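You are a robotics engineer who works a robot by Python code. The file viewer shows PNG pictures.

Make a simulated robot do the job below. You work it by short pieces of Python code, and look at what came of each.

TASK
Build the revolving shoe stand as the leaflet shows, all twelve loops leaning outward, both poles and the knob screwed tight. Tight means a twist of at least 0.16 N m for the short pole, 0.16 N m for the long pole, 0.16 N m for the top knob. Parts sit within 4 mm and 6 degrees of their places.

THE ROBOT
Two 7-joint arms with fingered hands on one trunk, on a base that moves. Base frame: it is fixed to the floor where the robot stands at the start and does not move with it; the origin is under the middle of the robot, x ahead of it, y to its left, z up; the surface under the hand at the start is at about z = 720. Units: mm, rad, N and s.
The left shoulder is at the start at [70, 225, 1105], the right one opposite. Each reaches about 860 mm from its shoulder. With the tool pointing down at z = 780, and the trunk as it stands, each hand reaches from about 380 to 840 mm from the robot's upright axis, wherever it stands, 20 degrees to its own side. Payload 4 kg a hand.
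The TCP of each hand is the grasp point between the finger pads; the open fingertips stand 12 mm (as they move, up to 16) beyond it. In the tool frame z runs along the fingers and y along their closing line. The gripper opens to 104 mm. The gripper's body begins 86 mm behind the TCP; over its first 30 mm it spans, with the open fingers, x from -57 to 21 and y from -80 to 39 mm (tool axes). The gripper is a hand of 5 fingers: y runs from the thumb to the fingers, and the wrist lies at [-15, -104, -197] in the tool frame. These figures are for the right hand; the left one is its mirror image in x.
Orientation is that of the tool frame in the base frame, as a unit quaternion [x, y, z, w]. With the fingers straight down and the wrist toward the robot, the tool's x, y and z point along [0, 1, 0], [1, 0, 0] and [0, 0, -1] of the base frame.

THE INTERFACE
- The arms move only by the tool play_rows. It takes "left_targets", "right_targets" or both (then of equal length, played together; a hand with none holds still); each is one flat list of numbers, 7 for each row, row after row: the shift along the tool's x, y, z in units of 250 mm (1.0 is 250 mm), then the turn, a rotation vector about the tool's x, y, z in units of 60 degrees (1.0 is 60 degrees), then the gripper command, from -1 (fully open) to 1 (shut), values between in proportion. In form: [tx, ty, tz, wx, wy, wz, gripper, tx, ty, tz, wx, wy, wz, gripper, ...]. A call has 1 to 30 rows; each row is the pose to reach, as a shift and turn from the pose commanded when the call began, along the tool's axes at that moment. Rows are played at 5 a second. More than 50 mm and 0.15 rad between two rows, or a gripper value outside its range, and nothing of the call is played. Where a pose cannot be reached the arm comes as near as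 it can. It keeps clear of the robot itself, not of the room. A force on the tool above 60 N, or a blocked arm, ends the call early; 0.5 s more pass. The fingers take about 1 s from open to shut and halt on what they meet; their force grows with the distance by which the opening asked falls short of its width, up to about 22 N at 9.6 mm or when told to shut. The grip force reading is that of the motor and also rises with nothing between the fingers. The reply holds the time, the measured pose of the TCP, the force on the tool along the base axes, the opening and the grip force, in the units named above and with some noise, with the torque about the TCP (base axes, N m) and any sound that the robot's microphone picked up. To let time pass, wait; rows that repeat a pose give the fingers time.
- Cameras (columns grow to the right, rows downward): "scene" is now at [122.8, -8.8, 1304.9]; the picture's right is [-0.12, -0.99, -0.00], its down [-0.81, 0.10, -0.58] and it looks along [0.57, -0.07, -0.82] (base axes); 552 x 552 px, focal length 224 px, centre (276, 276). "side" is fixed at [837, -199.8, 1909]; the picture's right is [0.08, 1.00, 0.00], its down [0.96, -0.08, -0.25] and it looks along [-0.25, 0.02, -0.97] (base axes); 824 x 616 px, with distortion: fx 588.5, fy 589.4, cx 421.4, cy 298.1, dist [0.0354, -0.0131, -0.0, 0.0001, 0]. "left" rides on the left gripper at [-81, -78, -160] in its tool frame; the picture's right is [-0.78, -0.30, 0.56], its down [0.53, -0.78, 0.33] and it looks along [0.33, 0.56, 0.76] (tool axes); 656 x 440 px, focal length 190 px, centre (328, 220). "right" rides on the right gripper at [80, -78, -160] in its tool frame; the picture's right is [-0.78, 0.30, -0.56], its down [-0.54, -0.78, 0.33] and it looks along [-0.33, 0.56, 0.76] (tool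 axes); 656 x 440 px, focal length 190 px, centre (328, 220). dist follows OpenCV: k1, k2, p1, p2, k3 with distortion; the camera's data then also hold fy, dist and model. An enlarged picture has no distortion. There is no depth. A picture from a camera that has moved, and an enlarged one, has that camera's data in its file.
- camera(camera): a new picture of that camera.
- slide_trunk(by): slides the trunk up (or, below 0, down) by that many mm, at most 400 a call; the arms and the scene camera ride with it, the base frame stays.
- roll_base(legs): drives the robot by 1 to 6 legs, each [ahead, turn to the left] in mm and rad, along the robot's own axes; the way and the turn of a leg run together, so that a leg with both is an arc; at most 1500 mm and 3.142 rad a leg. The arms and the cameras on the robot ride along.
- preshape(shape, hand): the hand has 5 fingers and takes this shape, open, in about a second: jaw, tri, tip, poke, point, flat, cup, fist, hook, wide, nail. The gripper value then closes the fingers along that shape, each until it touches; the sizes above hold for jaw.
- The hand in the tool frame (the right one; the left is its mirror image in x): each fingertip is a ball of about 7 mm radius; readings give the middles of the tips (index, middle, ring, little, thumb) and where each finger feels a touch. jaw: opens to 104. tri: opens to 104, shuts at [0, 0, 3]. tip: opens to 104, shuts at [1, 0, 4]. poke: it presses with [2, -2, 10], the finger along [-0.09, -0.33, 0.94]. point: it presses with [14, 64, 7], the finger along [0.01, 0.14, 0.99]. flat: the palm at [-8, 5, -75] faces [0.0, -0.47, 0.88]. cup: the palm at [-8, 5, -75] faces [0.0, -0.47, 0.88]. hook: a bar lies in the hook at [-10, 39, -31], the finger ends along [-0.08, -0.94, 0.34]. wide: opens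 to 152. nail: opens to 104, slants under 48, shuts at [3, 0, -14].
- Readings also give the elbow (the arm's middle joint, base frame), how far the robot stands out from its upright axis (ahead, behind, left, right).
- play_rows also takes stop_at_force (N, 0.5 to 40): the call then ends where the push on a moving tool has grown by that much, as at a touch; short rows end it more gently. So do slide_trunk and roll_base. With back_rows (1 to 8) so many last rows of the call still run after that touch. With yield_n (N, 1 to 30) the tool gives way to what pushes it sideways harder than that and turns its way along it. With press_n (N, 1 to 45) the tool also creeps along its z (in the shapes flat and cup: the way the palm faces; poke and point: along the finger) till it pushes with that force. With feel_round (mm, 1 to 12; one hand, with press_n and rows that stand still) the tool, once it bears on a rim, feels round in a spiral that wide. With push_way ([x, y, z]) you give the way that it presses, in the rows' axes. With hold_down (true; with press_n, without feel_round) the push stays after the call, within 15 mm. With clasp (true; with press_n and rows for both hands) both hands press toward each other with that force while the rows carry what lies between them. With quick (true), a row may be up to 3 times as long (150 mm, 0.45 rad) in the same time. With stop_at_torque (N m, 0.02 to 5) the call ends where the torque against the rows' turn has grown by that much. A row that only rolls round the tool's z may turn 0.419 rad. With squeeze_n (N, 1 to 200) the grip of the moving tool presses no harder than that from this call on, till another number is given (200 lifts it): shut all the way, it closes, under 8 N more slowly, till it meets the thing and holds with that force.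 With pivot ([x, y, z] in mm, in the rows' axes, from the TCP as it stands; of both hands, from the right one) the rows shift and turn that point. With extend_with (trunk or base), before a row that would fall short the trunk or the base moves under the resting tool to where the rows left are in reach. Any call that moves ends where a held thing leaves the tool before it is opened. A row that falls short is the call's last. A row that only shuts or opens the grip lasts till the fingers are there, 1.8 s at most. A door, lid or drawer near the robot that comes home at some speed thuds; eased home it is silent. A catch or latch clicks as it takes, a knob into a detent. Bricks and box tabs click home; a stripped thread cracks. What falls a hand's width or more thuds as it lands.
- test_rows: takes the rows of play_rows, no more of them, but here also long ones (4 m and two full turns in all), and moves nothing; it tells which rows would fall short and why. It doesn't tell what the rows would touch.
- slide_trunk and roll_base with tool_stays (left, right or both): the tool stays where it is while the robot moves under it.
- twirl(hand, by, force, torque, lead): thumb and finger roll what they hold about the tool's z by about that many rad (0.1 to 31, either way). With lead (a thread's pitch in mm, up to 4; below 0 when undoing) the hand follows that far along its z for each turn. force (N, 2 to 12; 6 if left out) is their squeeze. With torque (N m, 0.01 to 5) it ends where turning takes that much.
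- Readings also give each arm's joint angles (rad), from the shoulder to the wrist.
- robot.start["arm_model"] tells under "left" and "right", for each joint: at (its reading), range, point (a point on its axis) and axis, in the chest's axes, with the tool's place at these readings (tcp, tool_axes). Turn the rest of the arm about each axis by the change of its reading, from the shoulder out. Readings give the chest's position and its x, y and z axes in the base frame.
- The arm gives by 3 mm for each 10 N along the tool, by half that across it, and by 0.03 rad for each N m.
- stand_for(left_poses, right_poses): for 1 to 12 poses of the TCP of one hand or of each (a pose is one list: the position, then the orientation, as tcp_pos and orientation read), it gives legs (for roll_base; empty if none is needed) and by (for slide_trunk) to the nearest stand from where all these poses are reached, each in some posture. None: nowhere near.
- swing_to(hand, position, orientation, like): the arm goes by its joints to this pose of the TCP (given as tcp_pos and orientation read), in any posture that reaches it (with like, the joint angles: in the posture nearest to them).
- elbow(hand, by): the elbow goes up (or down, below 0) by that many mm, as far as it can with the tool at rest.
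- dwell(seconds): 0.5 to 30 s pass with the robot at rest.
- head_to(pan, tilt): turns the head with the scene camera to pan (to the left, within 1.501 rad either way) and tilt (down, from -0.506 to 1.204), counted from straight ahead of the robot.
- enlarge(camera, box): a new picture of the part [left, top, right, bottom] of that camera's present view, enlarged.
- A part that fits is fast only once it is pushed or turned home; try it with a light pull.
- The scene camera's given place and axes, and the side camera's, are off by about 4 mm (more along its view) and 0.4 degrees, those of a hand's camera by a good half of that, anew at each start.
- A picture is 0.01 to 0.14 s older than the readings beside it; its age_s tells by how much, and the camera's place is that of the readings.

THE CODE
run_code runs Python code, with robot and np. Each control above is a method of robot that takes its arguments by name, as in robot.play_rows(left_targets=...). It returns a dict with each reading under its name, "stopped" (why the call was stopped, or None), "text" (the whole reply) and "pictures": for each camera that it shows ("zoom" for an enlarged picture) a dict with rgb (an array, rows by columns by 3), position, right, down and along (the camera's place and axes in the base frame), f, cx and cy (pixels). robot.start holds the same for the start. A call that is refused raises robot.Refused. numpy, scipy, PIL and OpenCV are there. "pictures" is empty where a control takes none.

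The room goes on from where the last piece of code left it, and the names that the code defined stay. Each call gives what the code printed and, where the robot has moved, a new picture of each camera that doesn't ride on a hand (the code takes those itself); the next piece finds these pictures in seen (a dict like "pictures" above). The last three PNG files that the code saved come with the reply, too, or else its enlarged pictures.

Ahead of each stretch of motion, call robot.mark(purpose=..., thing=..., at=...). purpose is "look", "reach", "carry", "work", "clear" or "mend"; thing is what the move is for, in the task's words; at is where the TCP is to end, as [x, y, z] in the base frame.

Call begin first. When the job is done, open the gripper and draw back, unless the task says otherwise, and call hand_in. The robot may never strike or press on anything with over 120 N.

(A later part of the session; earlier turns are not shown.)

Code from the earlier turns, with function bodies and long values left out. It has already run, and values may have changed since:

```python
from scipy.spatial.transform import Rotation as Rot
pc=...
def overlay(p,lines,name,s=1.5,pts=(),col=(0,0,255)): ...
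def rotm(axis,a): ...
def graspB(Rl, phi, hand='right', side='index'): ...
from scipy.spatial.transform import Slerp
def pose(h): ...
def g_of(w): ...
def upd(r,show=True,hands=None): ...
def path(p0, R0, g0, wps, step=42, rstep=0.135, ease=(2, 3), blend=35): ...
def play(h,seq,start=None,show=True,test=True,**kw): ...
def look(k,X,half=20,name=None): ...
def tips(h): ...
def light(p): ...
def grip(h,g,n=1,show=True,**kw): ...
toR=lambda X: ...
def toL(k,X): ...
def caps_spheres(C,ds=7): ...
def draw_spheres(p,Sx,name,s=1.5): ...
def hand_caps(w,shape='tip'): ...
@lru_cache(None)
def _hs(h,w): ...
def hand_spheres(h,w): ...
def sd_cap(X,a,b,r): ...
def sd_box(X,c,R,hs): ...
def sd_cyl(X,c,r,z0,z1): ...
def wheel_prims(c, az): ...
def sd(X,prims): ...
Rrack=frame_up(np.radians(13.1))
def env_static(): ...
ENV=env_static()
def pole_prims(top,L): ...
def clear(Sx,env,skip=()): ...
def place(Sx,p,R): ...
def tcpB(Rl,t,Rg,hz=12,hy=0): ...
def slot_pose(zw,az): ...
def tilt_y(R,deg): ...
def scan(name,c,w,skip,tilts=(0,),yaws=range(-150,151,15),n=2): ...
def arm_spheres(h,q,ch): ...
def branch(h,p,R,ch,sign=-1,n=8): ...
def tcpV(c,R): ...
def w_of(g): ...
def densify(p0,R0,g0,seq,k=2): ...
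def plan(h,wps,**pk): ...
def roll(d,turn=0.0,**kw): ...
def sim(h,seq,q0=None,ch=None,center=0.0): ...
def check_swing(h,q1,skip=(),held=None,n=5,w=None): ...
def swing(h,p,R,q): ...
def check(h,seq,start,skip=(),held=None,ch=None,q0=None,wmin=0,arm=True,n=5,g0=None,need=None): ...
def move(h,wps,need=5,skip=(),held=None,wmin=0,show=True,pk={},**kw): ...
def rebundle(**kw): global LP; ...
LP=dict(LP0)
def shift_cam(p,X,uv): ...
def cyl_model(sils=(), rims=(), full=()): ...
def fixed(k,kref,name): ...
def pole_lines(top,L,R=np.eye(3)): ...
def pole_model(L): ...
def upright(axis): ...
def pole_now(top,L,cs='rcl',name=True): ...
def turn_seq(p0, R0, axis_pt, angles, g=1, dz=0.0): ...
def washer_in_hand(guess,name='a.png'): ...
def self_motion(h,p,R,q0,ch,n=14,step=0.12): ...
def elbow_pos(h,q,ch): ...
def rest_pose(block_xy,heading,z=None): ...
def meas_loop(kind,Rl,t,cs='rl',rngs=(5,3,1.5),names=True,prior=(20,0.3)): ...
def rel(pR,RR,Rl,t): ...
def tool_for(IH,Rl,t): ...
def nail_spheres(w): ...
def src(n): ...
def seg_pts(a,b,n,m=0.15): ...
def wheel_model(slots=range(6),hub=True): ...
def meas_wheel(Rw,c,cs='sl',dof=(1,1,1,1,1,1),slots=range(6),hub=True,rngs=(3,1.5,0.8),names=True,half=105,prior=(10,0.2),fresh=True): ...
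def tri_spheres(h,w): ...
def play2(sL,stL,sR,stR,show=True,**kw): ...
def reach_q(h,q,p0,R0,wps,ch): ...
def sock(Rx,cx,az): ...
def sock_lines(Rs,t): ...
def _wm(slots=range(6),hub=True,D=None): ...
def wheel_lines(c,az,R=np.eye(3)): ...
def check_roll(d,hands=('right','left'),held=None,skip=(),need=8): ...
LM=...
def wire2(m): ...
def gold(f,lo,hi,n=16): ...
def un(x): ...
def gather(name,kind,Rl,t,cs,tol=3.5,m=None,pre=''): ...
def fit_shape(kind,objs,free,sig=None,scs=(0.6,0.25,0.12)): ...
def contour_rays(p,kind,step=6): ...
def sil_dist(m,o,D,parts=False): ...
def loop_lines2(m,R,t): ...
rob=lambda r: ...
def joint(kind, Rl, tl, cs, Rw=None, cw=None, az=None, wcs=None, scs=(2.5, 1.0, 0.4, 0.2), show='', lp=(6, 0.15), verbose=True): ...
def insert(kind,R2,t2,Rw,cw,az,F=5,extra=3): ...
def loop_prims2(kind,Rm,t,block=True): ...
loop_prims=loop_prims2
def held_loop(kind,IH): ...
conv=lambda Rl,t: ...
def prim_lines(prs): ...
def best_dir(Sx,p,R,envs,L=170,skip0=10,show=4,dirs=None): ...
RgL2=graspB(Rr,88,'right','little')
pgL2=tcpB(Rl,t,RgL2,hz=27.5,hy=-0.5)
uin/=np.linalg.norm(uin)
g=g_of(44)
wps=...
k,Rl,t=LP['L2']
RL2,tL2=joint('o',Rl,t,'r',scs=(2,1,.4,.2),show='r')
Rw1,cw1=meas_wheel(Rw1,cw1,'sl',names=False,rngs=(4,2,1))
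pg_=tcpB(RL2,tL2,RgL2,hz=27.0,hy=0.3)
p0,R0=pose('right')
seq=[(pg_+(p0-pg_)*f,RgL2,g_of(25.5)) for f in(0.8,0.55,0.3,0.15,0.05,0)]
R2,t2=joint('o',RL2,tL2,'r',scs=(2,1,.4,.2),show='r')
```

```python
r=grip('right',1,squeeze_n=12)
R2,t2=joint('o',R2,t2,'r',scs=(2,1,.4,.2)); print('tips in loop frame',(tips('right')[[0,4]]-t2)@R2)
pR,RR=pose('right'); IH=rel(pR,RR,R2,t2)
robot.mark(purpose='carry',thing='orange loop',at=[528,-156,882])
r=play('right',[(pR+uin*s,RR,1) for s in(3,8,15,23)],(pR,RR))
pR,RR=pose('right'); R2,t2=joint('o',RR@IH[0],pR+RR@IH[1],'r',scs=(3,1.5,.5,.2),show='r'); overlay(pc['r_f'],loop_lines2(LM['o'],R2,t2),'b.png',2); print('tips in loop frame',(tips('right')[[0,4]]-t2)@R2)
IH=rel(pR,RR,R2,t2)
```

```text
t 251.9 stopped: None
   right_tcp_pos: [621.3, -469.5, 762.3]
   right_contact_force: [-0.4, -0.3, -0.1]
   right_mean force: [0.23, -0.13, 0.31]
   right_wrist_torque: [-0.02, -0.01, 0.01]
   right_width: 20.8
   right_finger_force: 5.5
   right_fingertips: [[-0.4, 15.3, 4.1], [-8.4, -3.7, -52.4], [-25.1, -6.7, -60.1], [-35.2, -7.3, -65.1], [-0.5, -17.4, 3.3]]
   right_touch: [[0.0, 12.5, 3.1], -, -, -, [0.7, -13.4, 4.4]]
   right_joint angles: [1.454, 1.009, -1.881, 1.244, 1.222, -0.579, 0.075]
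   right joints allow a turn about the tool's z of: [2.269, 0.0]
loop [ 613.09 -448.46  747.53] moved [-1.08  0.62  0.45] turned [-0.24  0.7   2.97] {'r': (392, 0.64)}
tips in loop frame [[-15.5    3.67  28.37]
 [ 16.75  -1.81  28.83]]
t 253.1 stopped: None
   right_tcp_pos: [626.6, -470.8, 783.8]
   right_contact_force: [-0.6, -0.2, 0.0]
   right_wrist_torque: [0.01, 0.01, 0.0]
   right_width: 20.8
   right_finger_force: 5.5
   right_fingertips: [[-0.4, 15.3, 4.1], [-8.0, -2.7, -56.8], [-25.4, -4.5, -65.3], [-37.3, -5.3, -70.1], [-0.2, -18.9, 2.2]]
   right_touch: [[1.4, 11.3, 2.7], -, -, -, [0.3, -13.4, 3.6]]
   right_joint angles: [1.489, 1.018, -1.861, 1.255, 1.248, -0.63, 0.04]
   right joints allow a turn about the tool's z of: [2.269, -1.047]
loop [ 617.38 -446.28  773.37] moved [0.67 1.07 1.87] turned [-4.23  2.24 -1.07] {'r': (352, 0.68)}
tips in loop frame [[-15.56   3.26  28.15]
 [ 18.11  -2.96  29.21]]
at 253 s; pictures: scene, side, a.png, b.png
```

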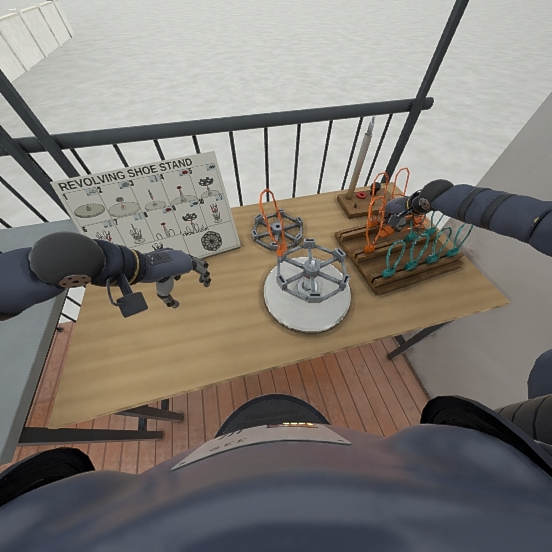

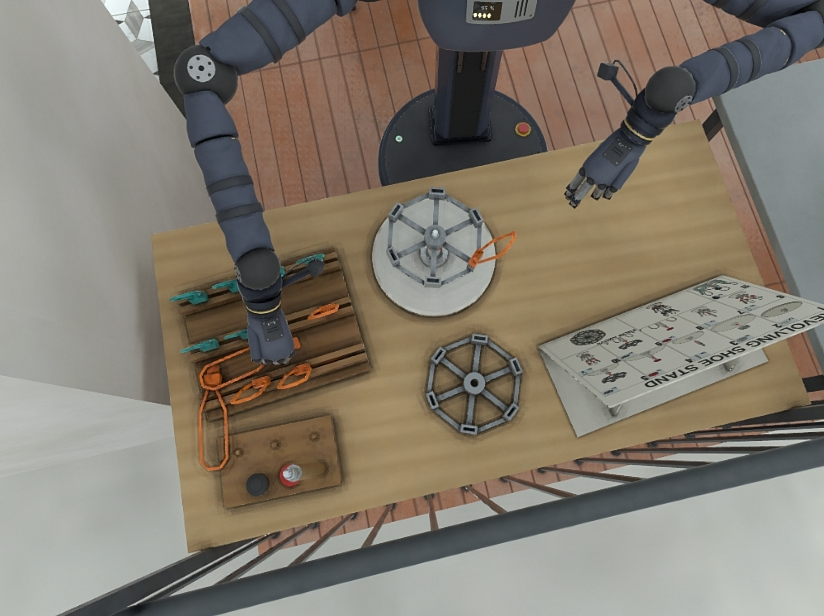

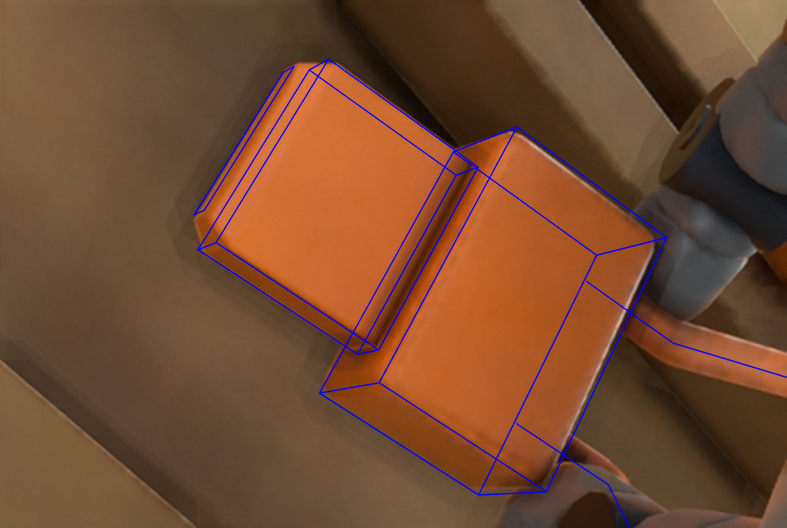

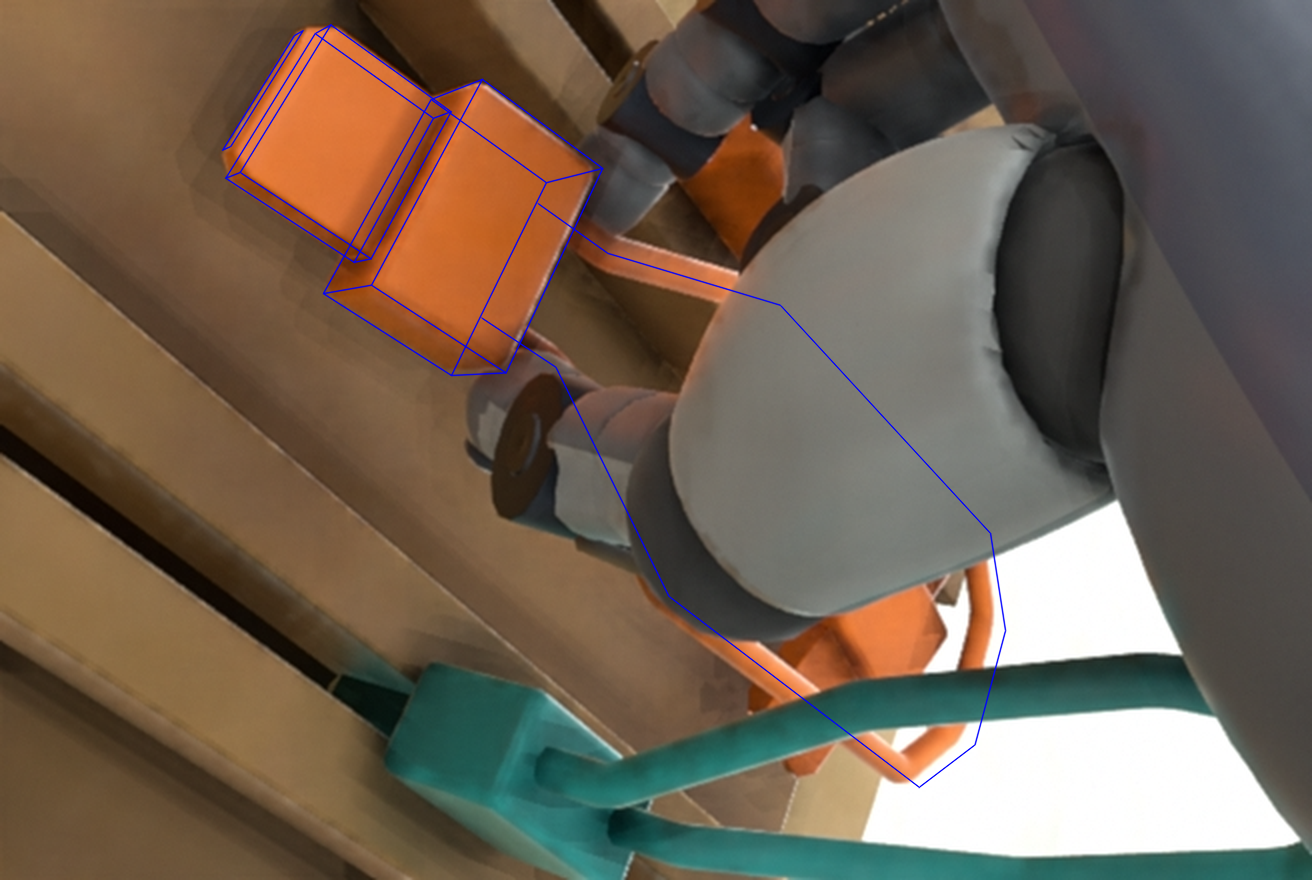

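```python
def pivot(R,t,deg,hz=28.5):
    c=t+R@[0,0,hz]; Rn=R@rotm([1,0,0],np.radians(deg)); return Rn,c-Rn@[0,0,hz]
for dg in(-2,-4):
    R3,t3=joint('o',*pivot(R2,t2,dg),'rs',scs=(2,1,.4,.2),lp=(3,.15))
    Rt_=pose('right')[1].T@R3; print('phi',np.degrees(np.arctan2(Rt_[2,1],-Rt_[2,2])),'tip',t3+R3@wire2(LM['o'])[4],'was',tL2+RL2@wire2(LM['o'])[4])
overlay(pc['r_f'],loop_lines2(LM['o'],R3,t3),'a.png',2); overlay(pc['s_f'],loop_lines2(LM['o'],R3,t3)+loop_lines2(LM['o'],*LP['L3'][1:]),'b.png',1.5)
print(upd(robot.dwell(seconds=0.5),False)['right_finger_force'])
```

```text
loop [ 617.13 -446.09  773.7 ] moved [-0.1  -0.06 -0.62] turned [ 0.05 -0.53 -0.01] {'r': (357, 0.7), 's': (377, 0.79)}
phi 94.6585706706233 tip [ 683.34 -608.16  777.65] was [ 682.61 -606.6   770.9 ]
loop [ 617.13 -446.09  773.7 ] moved [ 0.03 -0.28 -1.59] turned [ 2.04 -0.54 -0.03] {'r': (371, 0.71), 's': (383, 0.79)}
phi 94.66679558318427 tip [ 683.37 -608.15  777.62] was [ 682.61 -606.6   770.9 ]
5.5
at 254 s; pictures: scene, side, a.png, b.png
```

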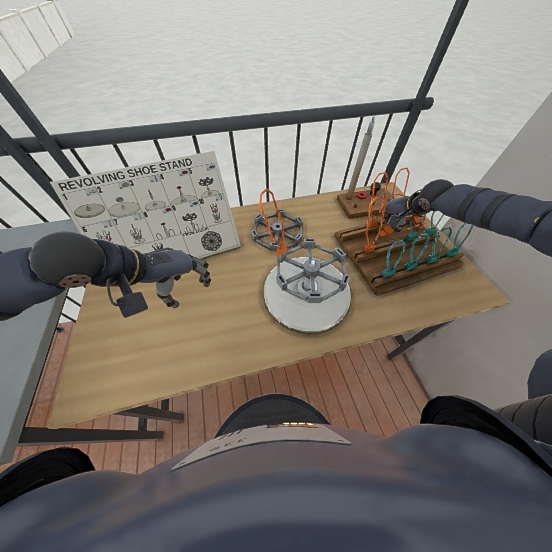

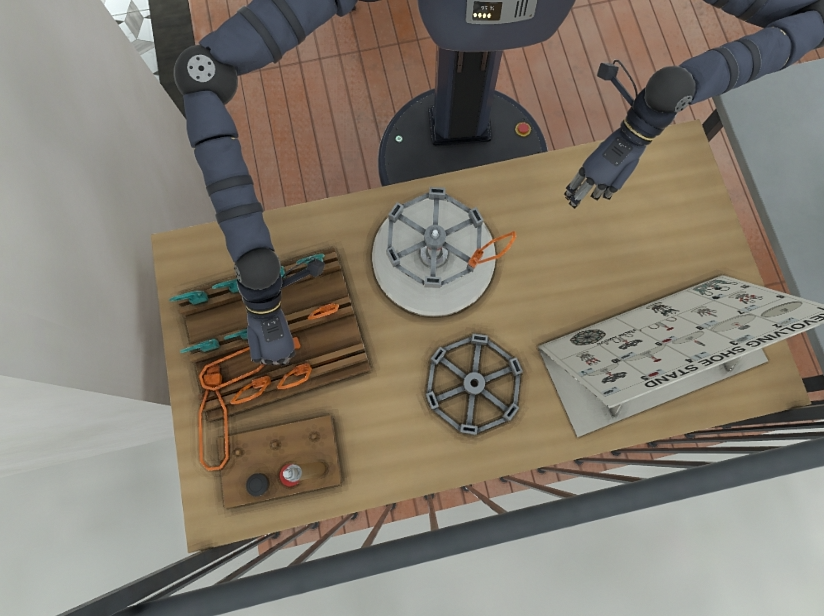

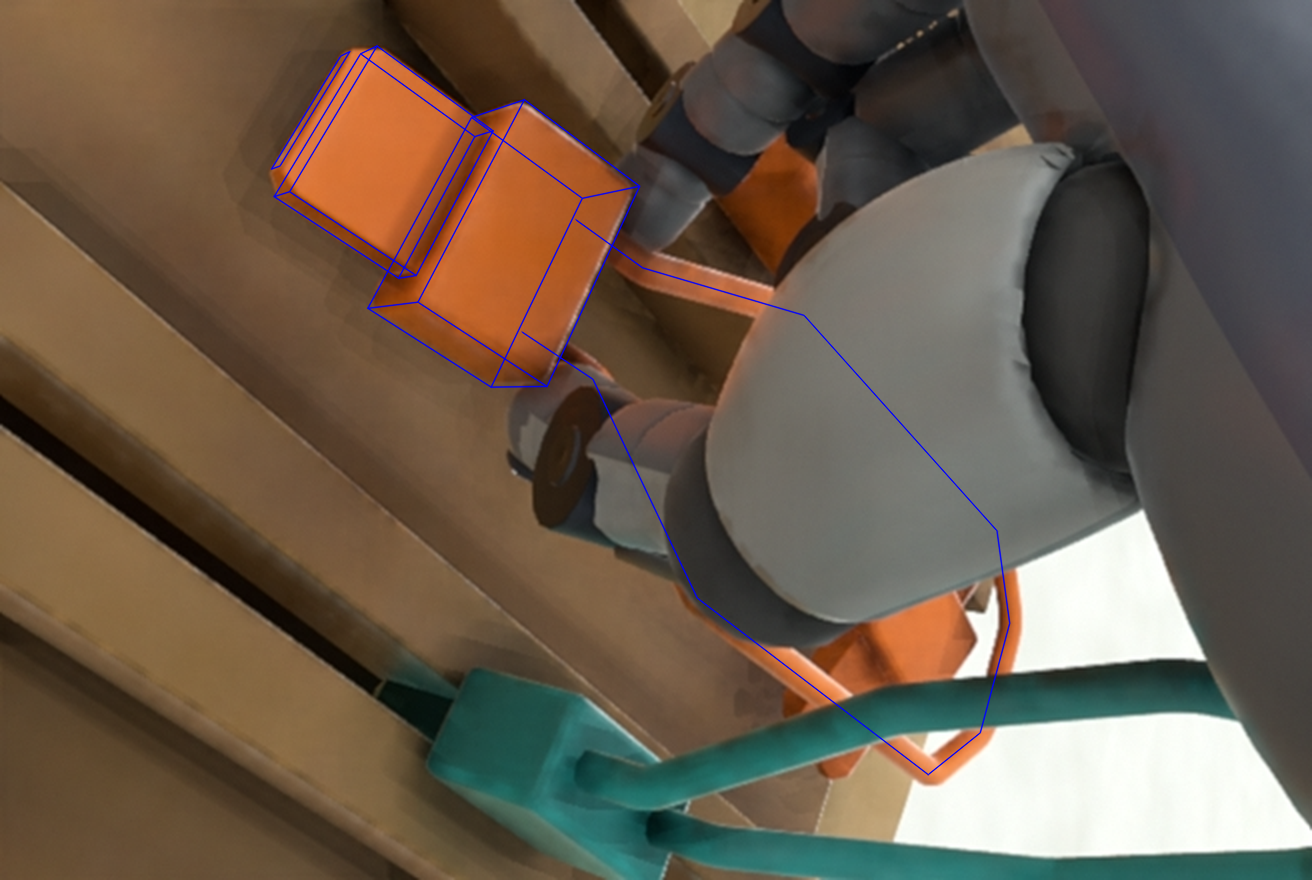

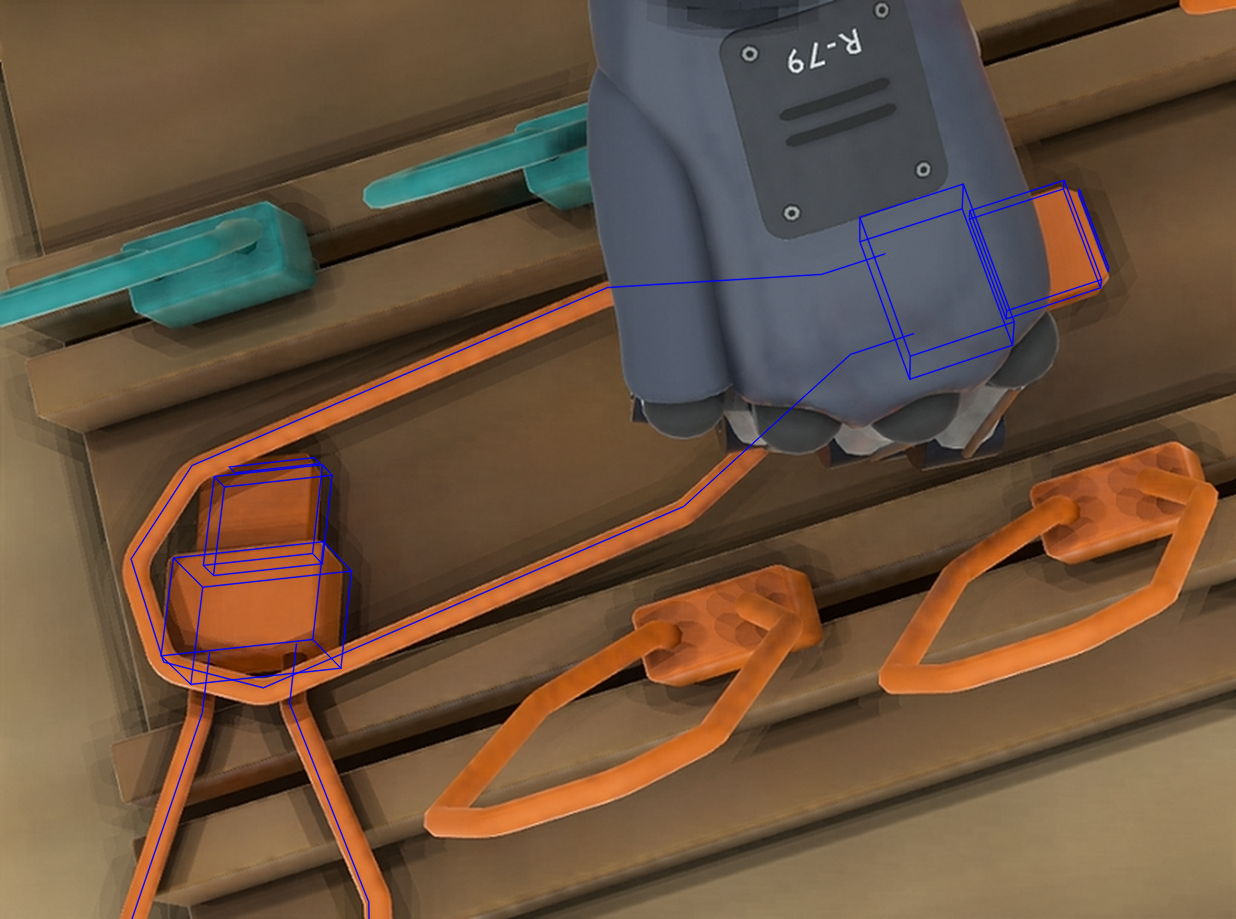

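```python
pR,RR=pose('right'); IH=rel(pR,RR,R3,t3)
r=play('right',[(pR+uin*s,RR,1) for s in(3,9,15)],(pR,RR),squeeze_n=14)
def inhand(kind,IH,cs='rs',scs=(3,1.5,.5,.2)):
    pR,RR=pose('right'); R3,t3=joint(kind,RR@IH[0],pR+RR@IH[1],cs,scs=scs,lp=(3,.15)); IH=rel(pR,RR,R3,t3)
    print('phi',round(np.degrees(np.arctan2(IH[0][2,1],-IH[0][2,2])),1),'tip',t3+R3@wire2(LM[kind])[4],'fingers in loop frame',((tips('right')[[0,4]]-t3)@R3).round(1).tolist()); return R3,t3,IH
R3,t3,IH=inhand('o',IH); overlay(pc['r_f'],loop_lines2(LM['o'],R3,t3),'a.png',2)
```

```text
t 254.5 stopped: None
   right_tcp_pos: [629.2, -468.4, 799.0]
   right_contact_force: [-0.7, -0.5, -1.0]
   right_wrist_torque: [0.01, -0.03, 0.02]
   right_width: 21.0
   right_finger_force: 6.5
   right_fingertips: [[-0.4, 15.3, 4.1], [-8.4, -2.6, -58.1], [-25.1, -3.5, -65.6], [-37.0, -4.1, -70.5], [-0.2, -18.9, 2.2]]
   right_touch: [[-0.6, 11.1, 3.1], -, -, -, [1.5, -13.0, 4.9]]
   right_joint angles: [1.513, 1.021, -1.847, 1.262, 1.262, -0.663, 0.024]
   right joints allow a turn about the tool's z of: [2.443, -1.047]
loop [ 618.99 -444.43  787.79] moved [-0.05 -0.4  -0.01] turned [-0.32 -0.32  0.37] {'r': (406, 0.68), 's': (397, 0.75)}
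phi 95.0 tip [ 686.   -606.19  790.64] fingers in loop frame [[-15.4, 2.6, 28.5], [18.2, -3.8, 28.8]]
at 254 s; pictures: scene, side, a.png
```

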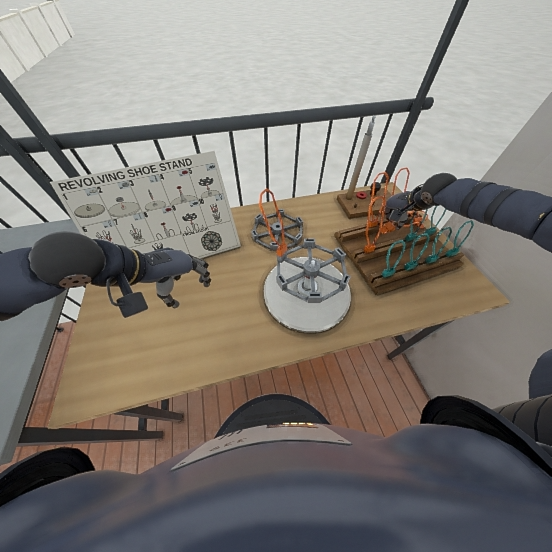

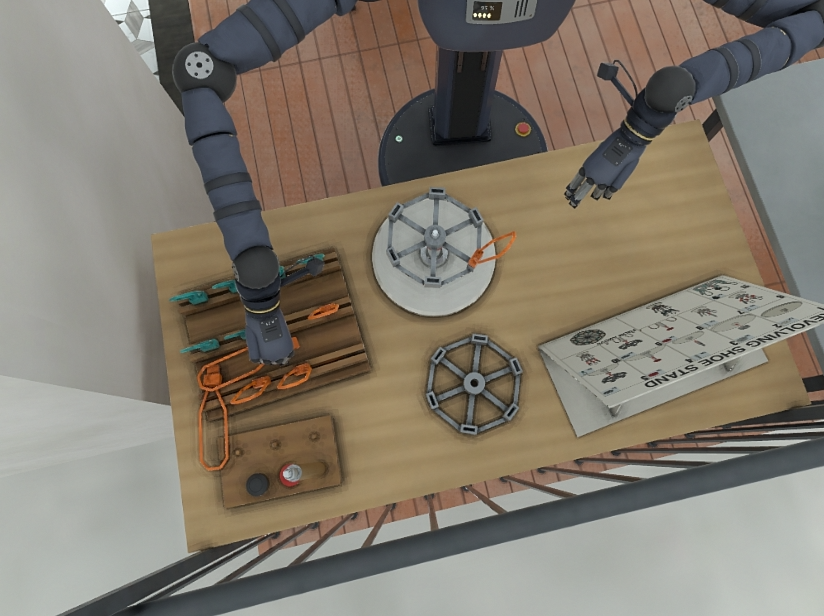

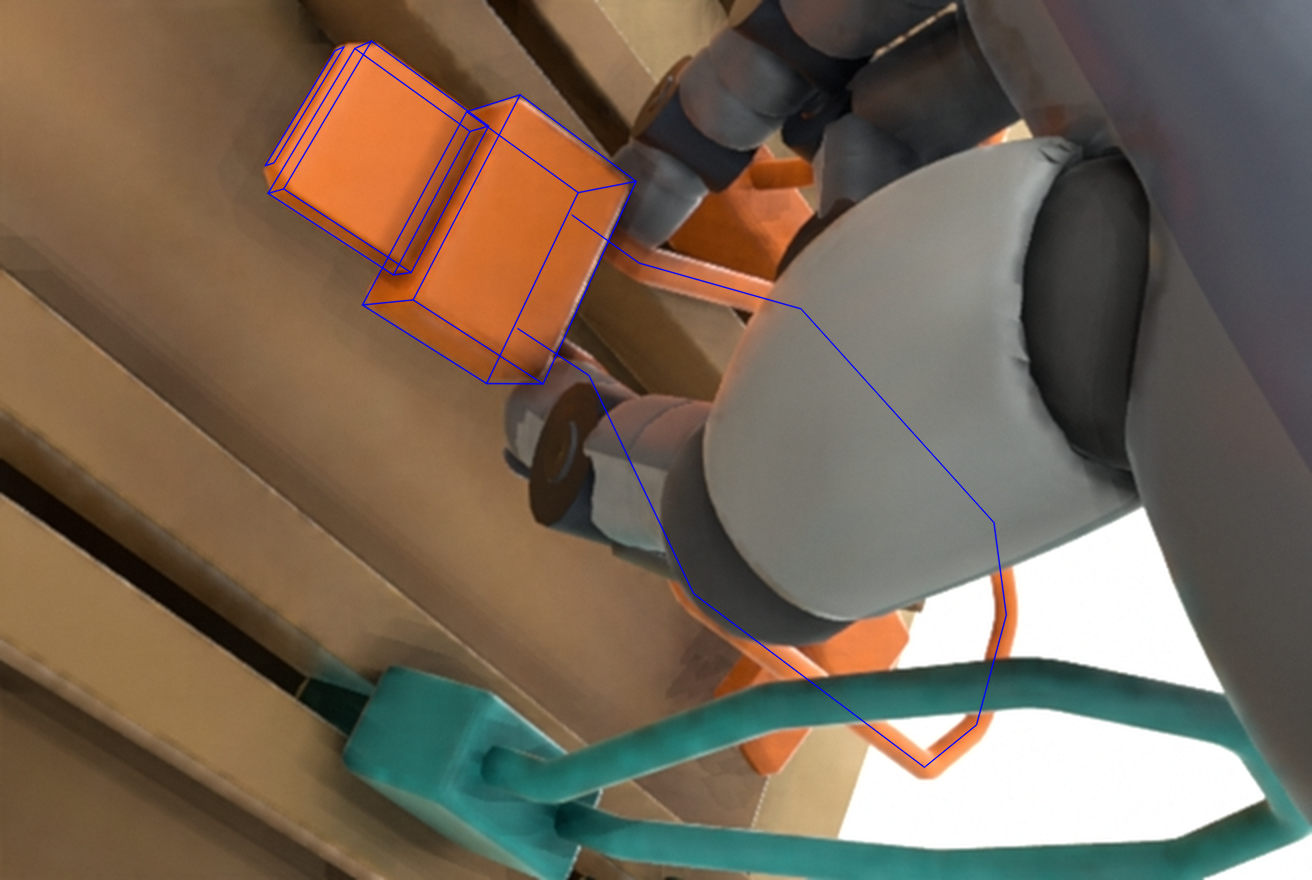

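```python
ENV.pop('L2',None); HL=held_loop('o',IH)
def set_wheel(name,Rw,cw):
    L=wheel_prims(np.zeros(3),90); ENV[name]=[('cyl',cw,21,cw[2]-26,cw[2]-1)]+[('box',cw+Rw@p[1],Rw@p[2],p[3]) for p in L[1:]]
set_wheel('wheel1',Rw1,cw1); Rs0,ts0=sock(Rw1,cw1,52); ENV['S0']=loop_prims('o',Rs0,ts0-[0,0,1])
Rs,ts=sock(Rw1,cw1,-8)
def tipped(Rs,ts,deg,h,dy=0):  # loop pose with its tongue tip h above the slot mouth, tipped outward by deg
    R=Rs@rotm([1,0,0],np.radians(-deg)); return R,ts+Rs@[0,dy,h]+R@[0,0,22]
for deg,h in((10,6),(10,-8),(14,-8),(0,-23)):
    p1,R1=tool_for(IH,*tipped(Rs,ts,deg,h)); print(deg,h,p1,clear(place(hand_spheres('right',21),p1,R1),ENV)[:4])
p0,R0=pose('right'); p1,R1=tool_for(IH,*tipped(Rs,ts,11,7)); SL=lambda a,b,f:Slerp([0,1],Rot.from_matrix([a,b]))(f).as_matrix()
print(np.degrees(Rot.from_matrix(R0.T@R1).magnitude()))
wps=[(p0+uin*125,None,None),([620,-370,1010],SL(R0,R1,0.35),None),([560,-200,990],SL(R0,R1,0.9),None),(p1+[0,0,35],R1,None),(p1,R1,None)]
seq,s0=plan('right',wps,step=34,rstep=0.12); check('right',seq,s0,held=HL,wmin=21,n=8)
qs,es=sim('right',seq); print(qs[::2])
```

```text
10 6 [ 539.1  -153.12  908.21] [(-0.2, 'wheel1'), (19.2, 'S0'), (28.2, 'pole1'), (90.3, 'base')]
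10 -8 [ 538.71 -153.62  894.22] [(-1.6, 'wheel1'), (14.7, 'pole1'), (18.1, 'S0'), (76.3, 'base')]
14 -8 [ 542.13 -154.11  893.65] [(-0.2, 'wheel1'), (19.2, 'S0'), (20.7, 'pole1'), (88.9, 'base')]
0 -23 [ 529.64 -152.99  879.6 ] [(-9.6, 'pole1'), (-2.2, 'wheel1'), (11.1, 'S0'), (30.2, 'base')]
86.29943488056458
21 rows; ik err 0.0 margin 0.23 j 4 | ['hand-wheel1:1.8@20', 'held-wheel1:6.9@20', 'hand-O2:10.6@0', 'hand-T5:12.1@1', 'held-O3:16.5@0', 'held-T5:18.5@3', 'held-O1:18.5@6', 'hand-S0:19.3@20'] q [ 1.37  0.95 -1.91  2.22 -0.45 -0.96  0.28]
[[ 1.53  1.03 -1.84  1.27  1.27 -0.69  0.01]
 [ 1.62  1.02 -1.81  1.26  1.33 -0.8  -0.05]
 [ 1.73  1.02 -1.79  1.3   1.33 -0.89 -0.08]
 [ 1.81  1.09 -1.79  1.56  1.15 -0.89 -0.01]
 [ 1.85  1.13 -1.79  1.78  0.96 -0.89  0.03]
 [ 1.83  1.16 -1.8   1.98  0.71 -0.87  0.11]
 [ 1.76  1.15 -1.82  2.13  0.41 -0.86  0.18]
 [ 1.68  1.11 -1.84  2.23  0.13 -0.87  0.2 ]
 [ 1.56  1.04 -1.87  2.28 -0.15 -0.91  0.22]
 [ 1.42  0.97 -1.91  2.25 -0.39 -0.96  0.26]
 [ 1.38  0.95 -1.92  2.22 -0.45 -0.97  0.29]]
at 254 s; pictures: none, as the robot has not moved
```

```python
HS=hand_spheres('right',21)
for deg,h in((10,6),(10,-8),(16,-6),(20,-5),(25,-3),(30,-3),(0,-23)):
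    p1,R1=tool_for(IH,*tipped(Rs,ts,deg,h)); S_=place(HS,p1,R1); d=sd(S_[:,:3],ENV['wheel1'])-S_[:,3]; i=d.argmin(); c=p1+R1@[84,-84,-169]-cw1
    print(deg,h,'worst',HS[i].round(0),d[i].round(1),'cam r,az,z',np.hypot(*c[:2]).round(0),np.degrees(np.arctan2(c[1],c[0])).round(0),c[2].round(0))
print(np.degrees(Rot.from_matrix(graspB(np.eye(3),95,'right','little').T@IH[0].T).as_rotvec()))
pR,RR=pose('right'); cm=pR+RR@[84,-84,-169]
for c,n in(('s','a.png'),('c','b.png')):
    look(c+'_k',[cm],45); S_=place(HS,pR,RR); draw_spheres(pc[c+'_k'],S_[(HS[:,0]>30)],n)
```

```text
10 6 worst [  84.  -84. -169.   21.] -0.2 cam r,az,z 110.0 -153.0 -5.0
10 -8 worst [  84.  -84. -169.   21.] -1.6 cam r,az,z 111.0 -153.0 -19.0
16 -6 worst [  84.  -84. -169.   21.] 3.6 cam r,az,z 110.0 -153.0 2.0
20 -5 worst [  84.  -84. -169.   21.] 12.2 cam r,az,z 109.0 -153.0 16.0
25 -3 worst [  84.  -84. -169.   21.] 20.1 cam r,az,z 107.0 -153.0 33.0
30 -3 worst [  84.  -84. -169.   21.] 30.4 cam r,az,z 103.0 -152.0 48.0
0 -23 worst [  8. -27. -86.  16.] -2.2 cam r,az,z 108.0 -151.0 -65.0
[ 7.58  0.16 -1.77]
at 254 s; pictures: a.png, b.png
```

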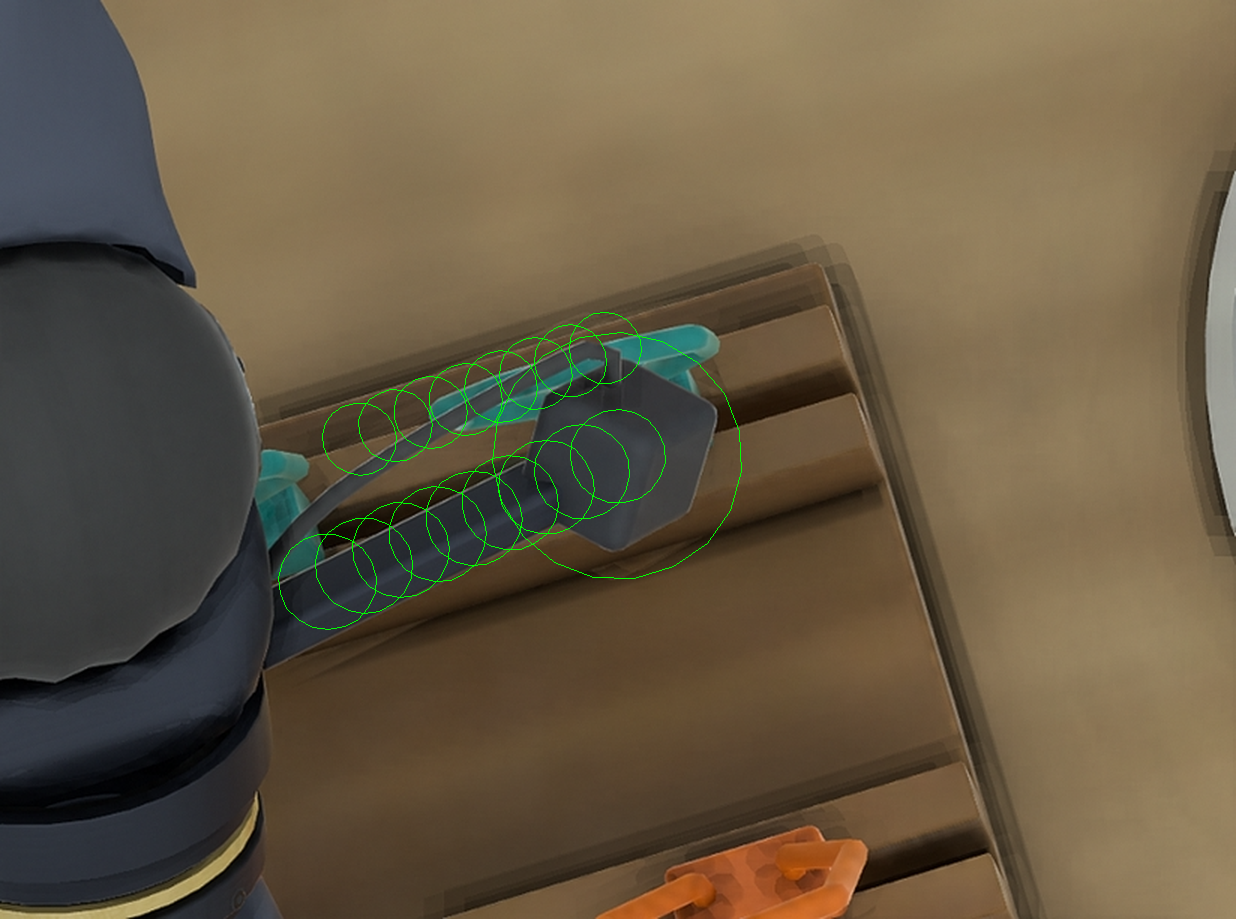

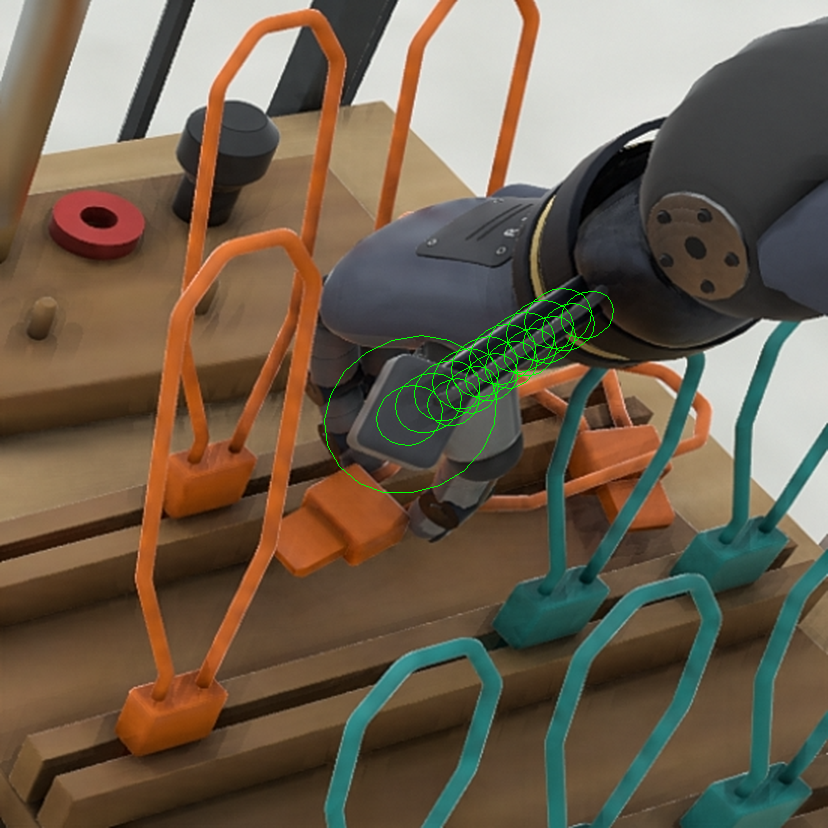

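```python
p0,R0=pose('right'); p1,R1=tool_for(IH,*tipped(Rs,ts,14,12))
wps=[(p0+uin*125,None,None),([620,-370,1010],SL(R0,R1,0.35),None),([565,-200,990],SL(R0,R1,0.9),None),(p1+[0,0,35],R1,None),(p1,R1,None)]
r=move('right',wps,held=HL,wmin=21,need=4,pk=dict(step=34,rstep=0.12))
pR,RR=pose('right'); R2,t2,Rw1,cw1=joint('o',RR@IH[0],pR+RR@IH[1],'rlcs',Rw1,cw1,-8,wcs='lcs',scs=(3,1.2,.5,.2),show='lcs')
IH=rel(pR,RR,R2,t2); print('phi',round(np.degrees(np.arctan2(IH[0][2,1],-IH[0][2,2])),1))
```

```text
21 rows; ik err 0.0 margin 0.24 j 4 | ['hand-O2:10.6@0', 'held-wheel1:11.8@20', 'hand-wheel1:11.9@20', 'hand-T5:12.1@1', 'held-O3:16.5@0'] q [ 1.4   0.96 -1.89  2.23 -0.34 -0.94  0.25]
t 259.0 stopped: None
   right_tcp_pos: [541.3, -152.5, 913.2]
   right_contact_force: [0.9, -0.6, -0.3]
   right_wrist_torque: [-0.01, 0.0, -0.01]
   right_width: 20.9
   right_finger_force: 6.5
   right_fingertips: [[-0.4, 15.3, 4.1], [-8.4, -2.6, -58.1], [-25.1, -3.5, -65.6], [-37.0, -4.1, -70.5], [-0.2, -18.9, 2.2]]
   right_touch: [[-0.1, 11.2, 2.5], -, -, -, [1.6, -13.1, 4.0]]
   right_joint angles: [1.435, 0.955, -1.923, 2.238, -0.346, -0.946, 0.271]
   right joints allow a turn about the tool's z of: [3.84, -3.142]
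loop [ 538.37 -154.93  886.04] moved [-0.09  0.7   0.13] turned [-2.5   0.87  1.37] {'r': (192, 0.42), 'l': (292, 0.81), 'c': (314, 0.92), 's': (518, 0.86)}
wheel [ 444.31 -142.89  855.34] up [0.027, 0.036, 0.999] slot az -7.8 | tongue tip in slot [ 0.2  -2.01 11.63] block [ 0.48  4.13 32.76] rot [-16.2    0.94   1.42]
phi 97.6
at 259 s; pictures: scene, side, a.png, b.png, c.png
```

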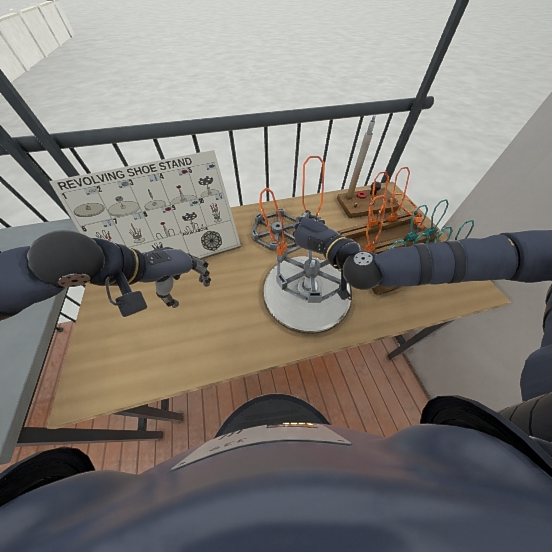

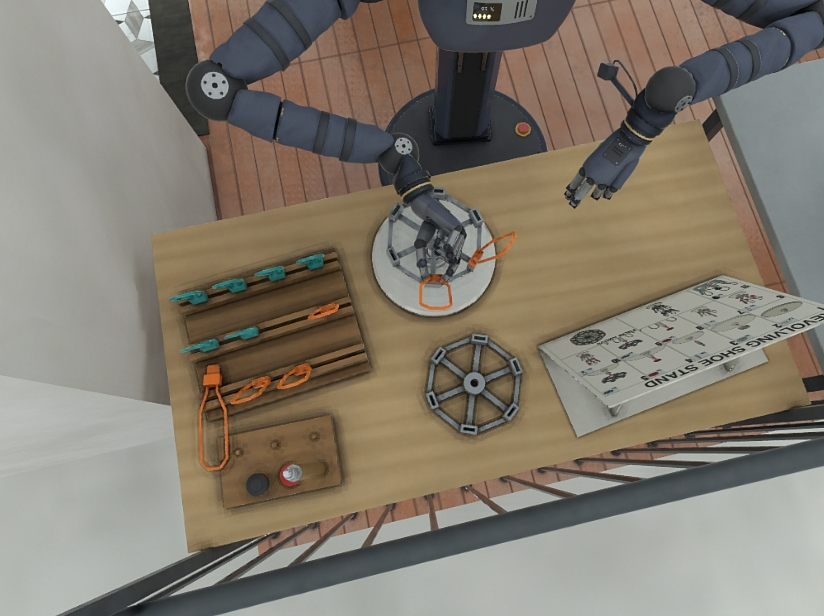

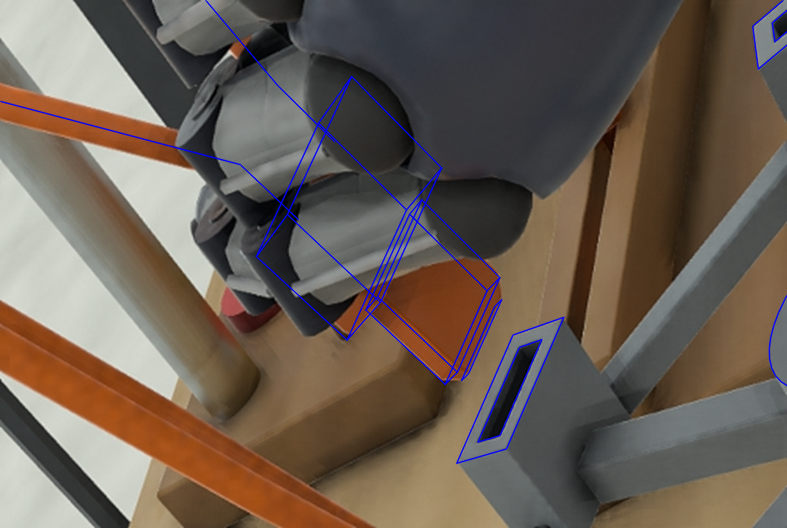

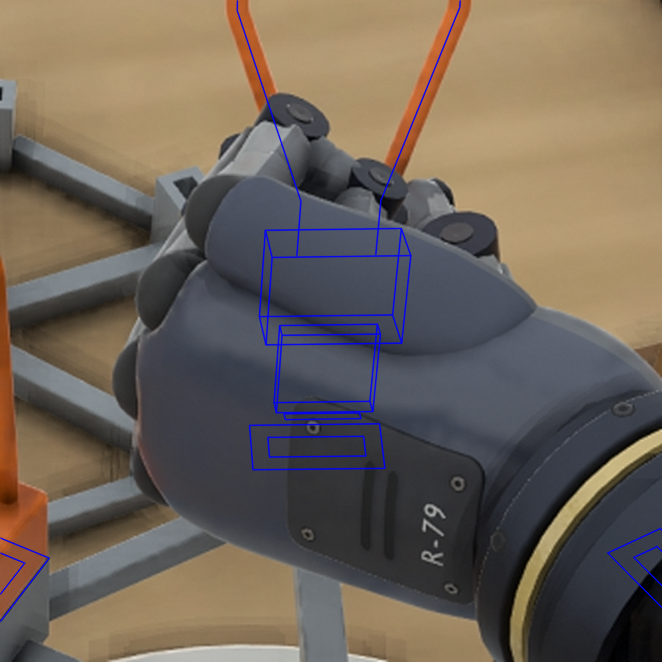

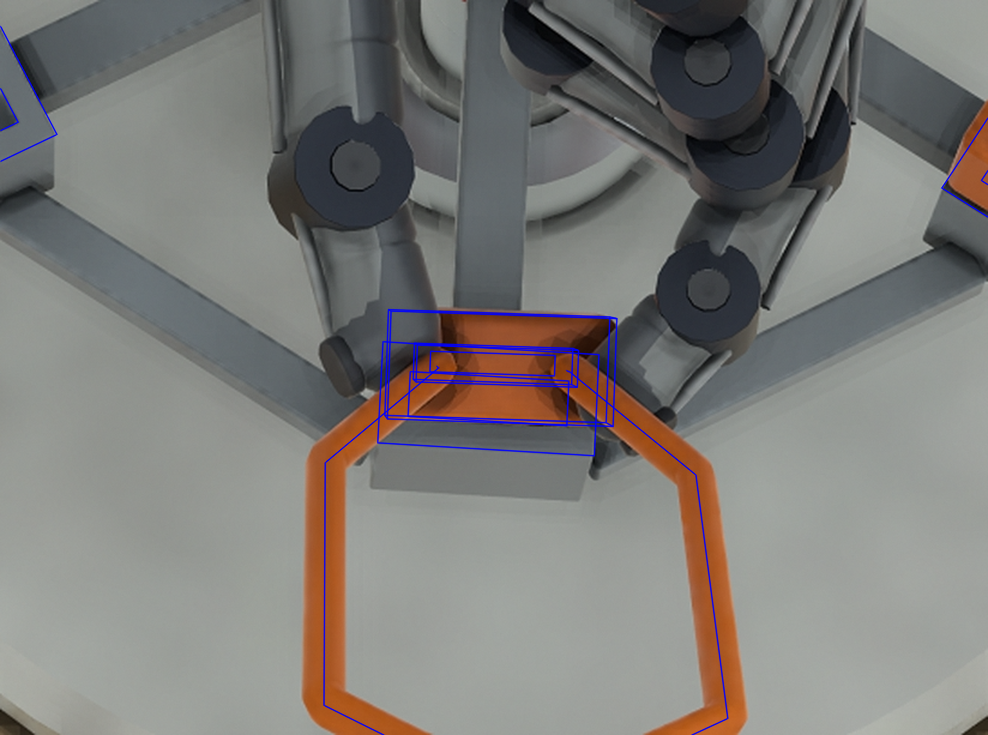

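```python
set_wheel('wheel1',Rw1,cw1); Rs,ts=sock(Rw1,cw1,-8); c_t=IH[1]+IH[0]@[0,0,28.5]
Rh0=tool_for(IH,*tipped(Rs,ts,15,0))[1]
def lever(th,h,dy,ex):
    R,t=tipped(Rs,ts,th,h,dy); Rh=rotm(Rs[:,0],np.radians(-ex))@Rh0; return t+R@[0,0,28.5]-Rh@c_t,Rh,1
seq=[lever(15,h,dy,0) for h,dy in((8,-0.2),(4,0.1))]
r=play('right',seq)
pR,RR=pose('right'); R2,t2,Rw1,cw1=joint('o',RR@IH[0],pR+RR@IH[1],'rlcs',Rw1,cw1,-8,wcs='lcs',scs=(1.2,.5,.2),show='lr')
IH=rel(pR,RR,R2,t2); Rs,ts=sock(Rw1,cw1,-8); c_t=IH[1]+IH[0]@[0,0,28.5]; Rh0=tool_for(IH,*tipped(Rs,ts,15,0))[1]
seq=[lever(*a) for a in((15,2,0.2,0),(15,-1,0,0),(15,-4,-0.6,0),(14,-6.5,-1,1),(10,-8.5,-0.9,3),(6,-11,-0.8,5),(2,-14,-0.4,7),(0,-18,0,8),(0,-22,0,8),(0,-24,0,8))]
for p_,R_,_ in seq: print(clear(place(HS,p_,R_),ENV)[:3])
```

```text
t 259.8 stopped: None
   right_tcp_pos: [543.2, -152.0, 906.3]
   right_contact_force: [-0.5, 0.6, 0.2]
   right_wrist_torque: [0.02, 0.03, 0.02]
   right_width: 20.9
   right_finger_force: 6.3
   right_fingertips: [[-0.4, 15.3, 4.1], [-8.4, -2.6, -58.1], [-25.1, -3.5, -65.6], [-37.0, -4.1, -70.5], [-0.2, -18.9, 2.2]]
   right_touch: [[-0.2, 11.1, 3.5], -, -, -, [0.9, -13.6, 4.0]]
   right_joint angles: [1.408, 0.929, -1.925, 2.22, -0.374, -0.984, 0.264]
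   right joints allow a turn about the tool's z of: [3.84, -3.142]
loop [ 540.61 -154.01  876.88] moved [1.37 1.21 0.85] turned [ 0.18 -0.09 -0.19] {'r': (193, 0.33), 'l': (305, 0.82), 'c': (314, 0.9), 's': (530, 0.87)}
wheel [ 444.68 -142.11  853.98] up [0.025, 0.035, 0.999] slot az -7.8 | tongue tip in slot [-0.25  0.4   3.65] block [-0.24  6.17 24.88] rot [-15.2    0.06   0.2 ]
[(1.2, 'wheel1'), (19.3, 'S0'), (26.7, 'pole1')]
[(0.1, 'wheel1'), (19.2, 'S0'), (23.7, 'pole1')]
[(-0.2, 'wheel1'), (19.1, 'S0'), (20.8, 'pole1')]
[(1.9, 'wheel1'), (18.9, 'S0'), (20.0, 'pole1')]
[(7.8, 'wheel1'), (18.6, 'S0'), (21.6, 'pole1')]
[(13.7, 'wheel1'), (18.1, 'S0'), (22.7, 'pole1')]
[(16.6, 'S0'), (19.0, 'wheel1'), (23.1, 'pole1')]
[(14.5, 'S0'), (20.2, 'wheel1'), (20.6, 'pole1')]
[(12.6, 'S0'), (16.6, 'wheel1'), (16.8, 'pole1')]
[(11.9, 'S0'), (14.6, 'wheel1'), (14.9, 'pole1')]
at 260 s; pictures: scene, side, a.png, b.png
```

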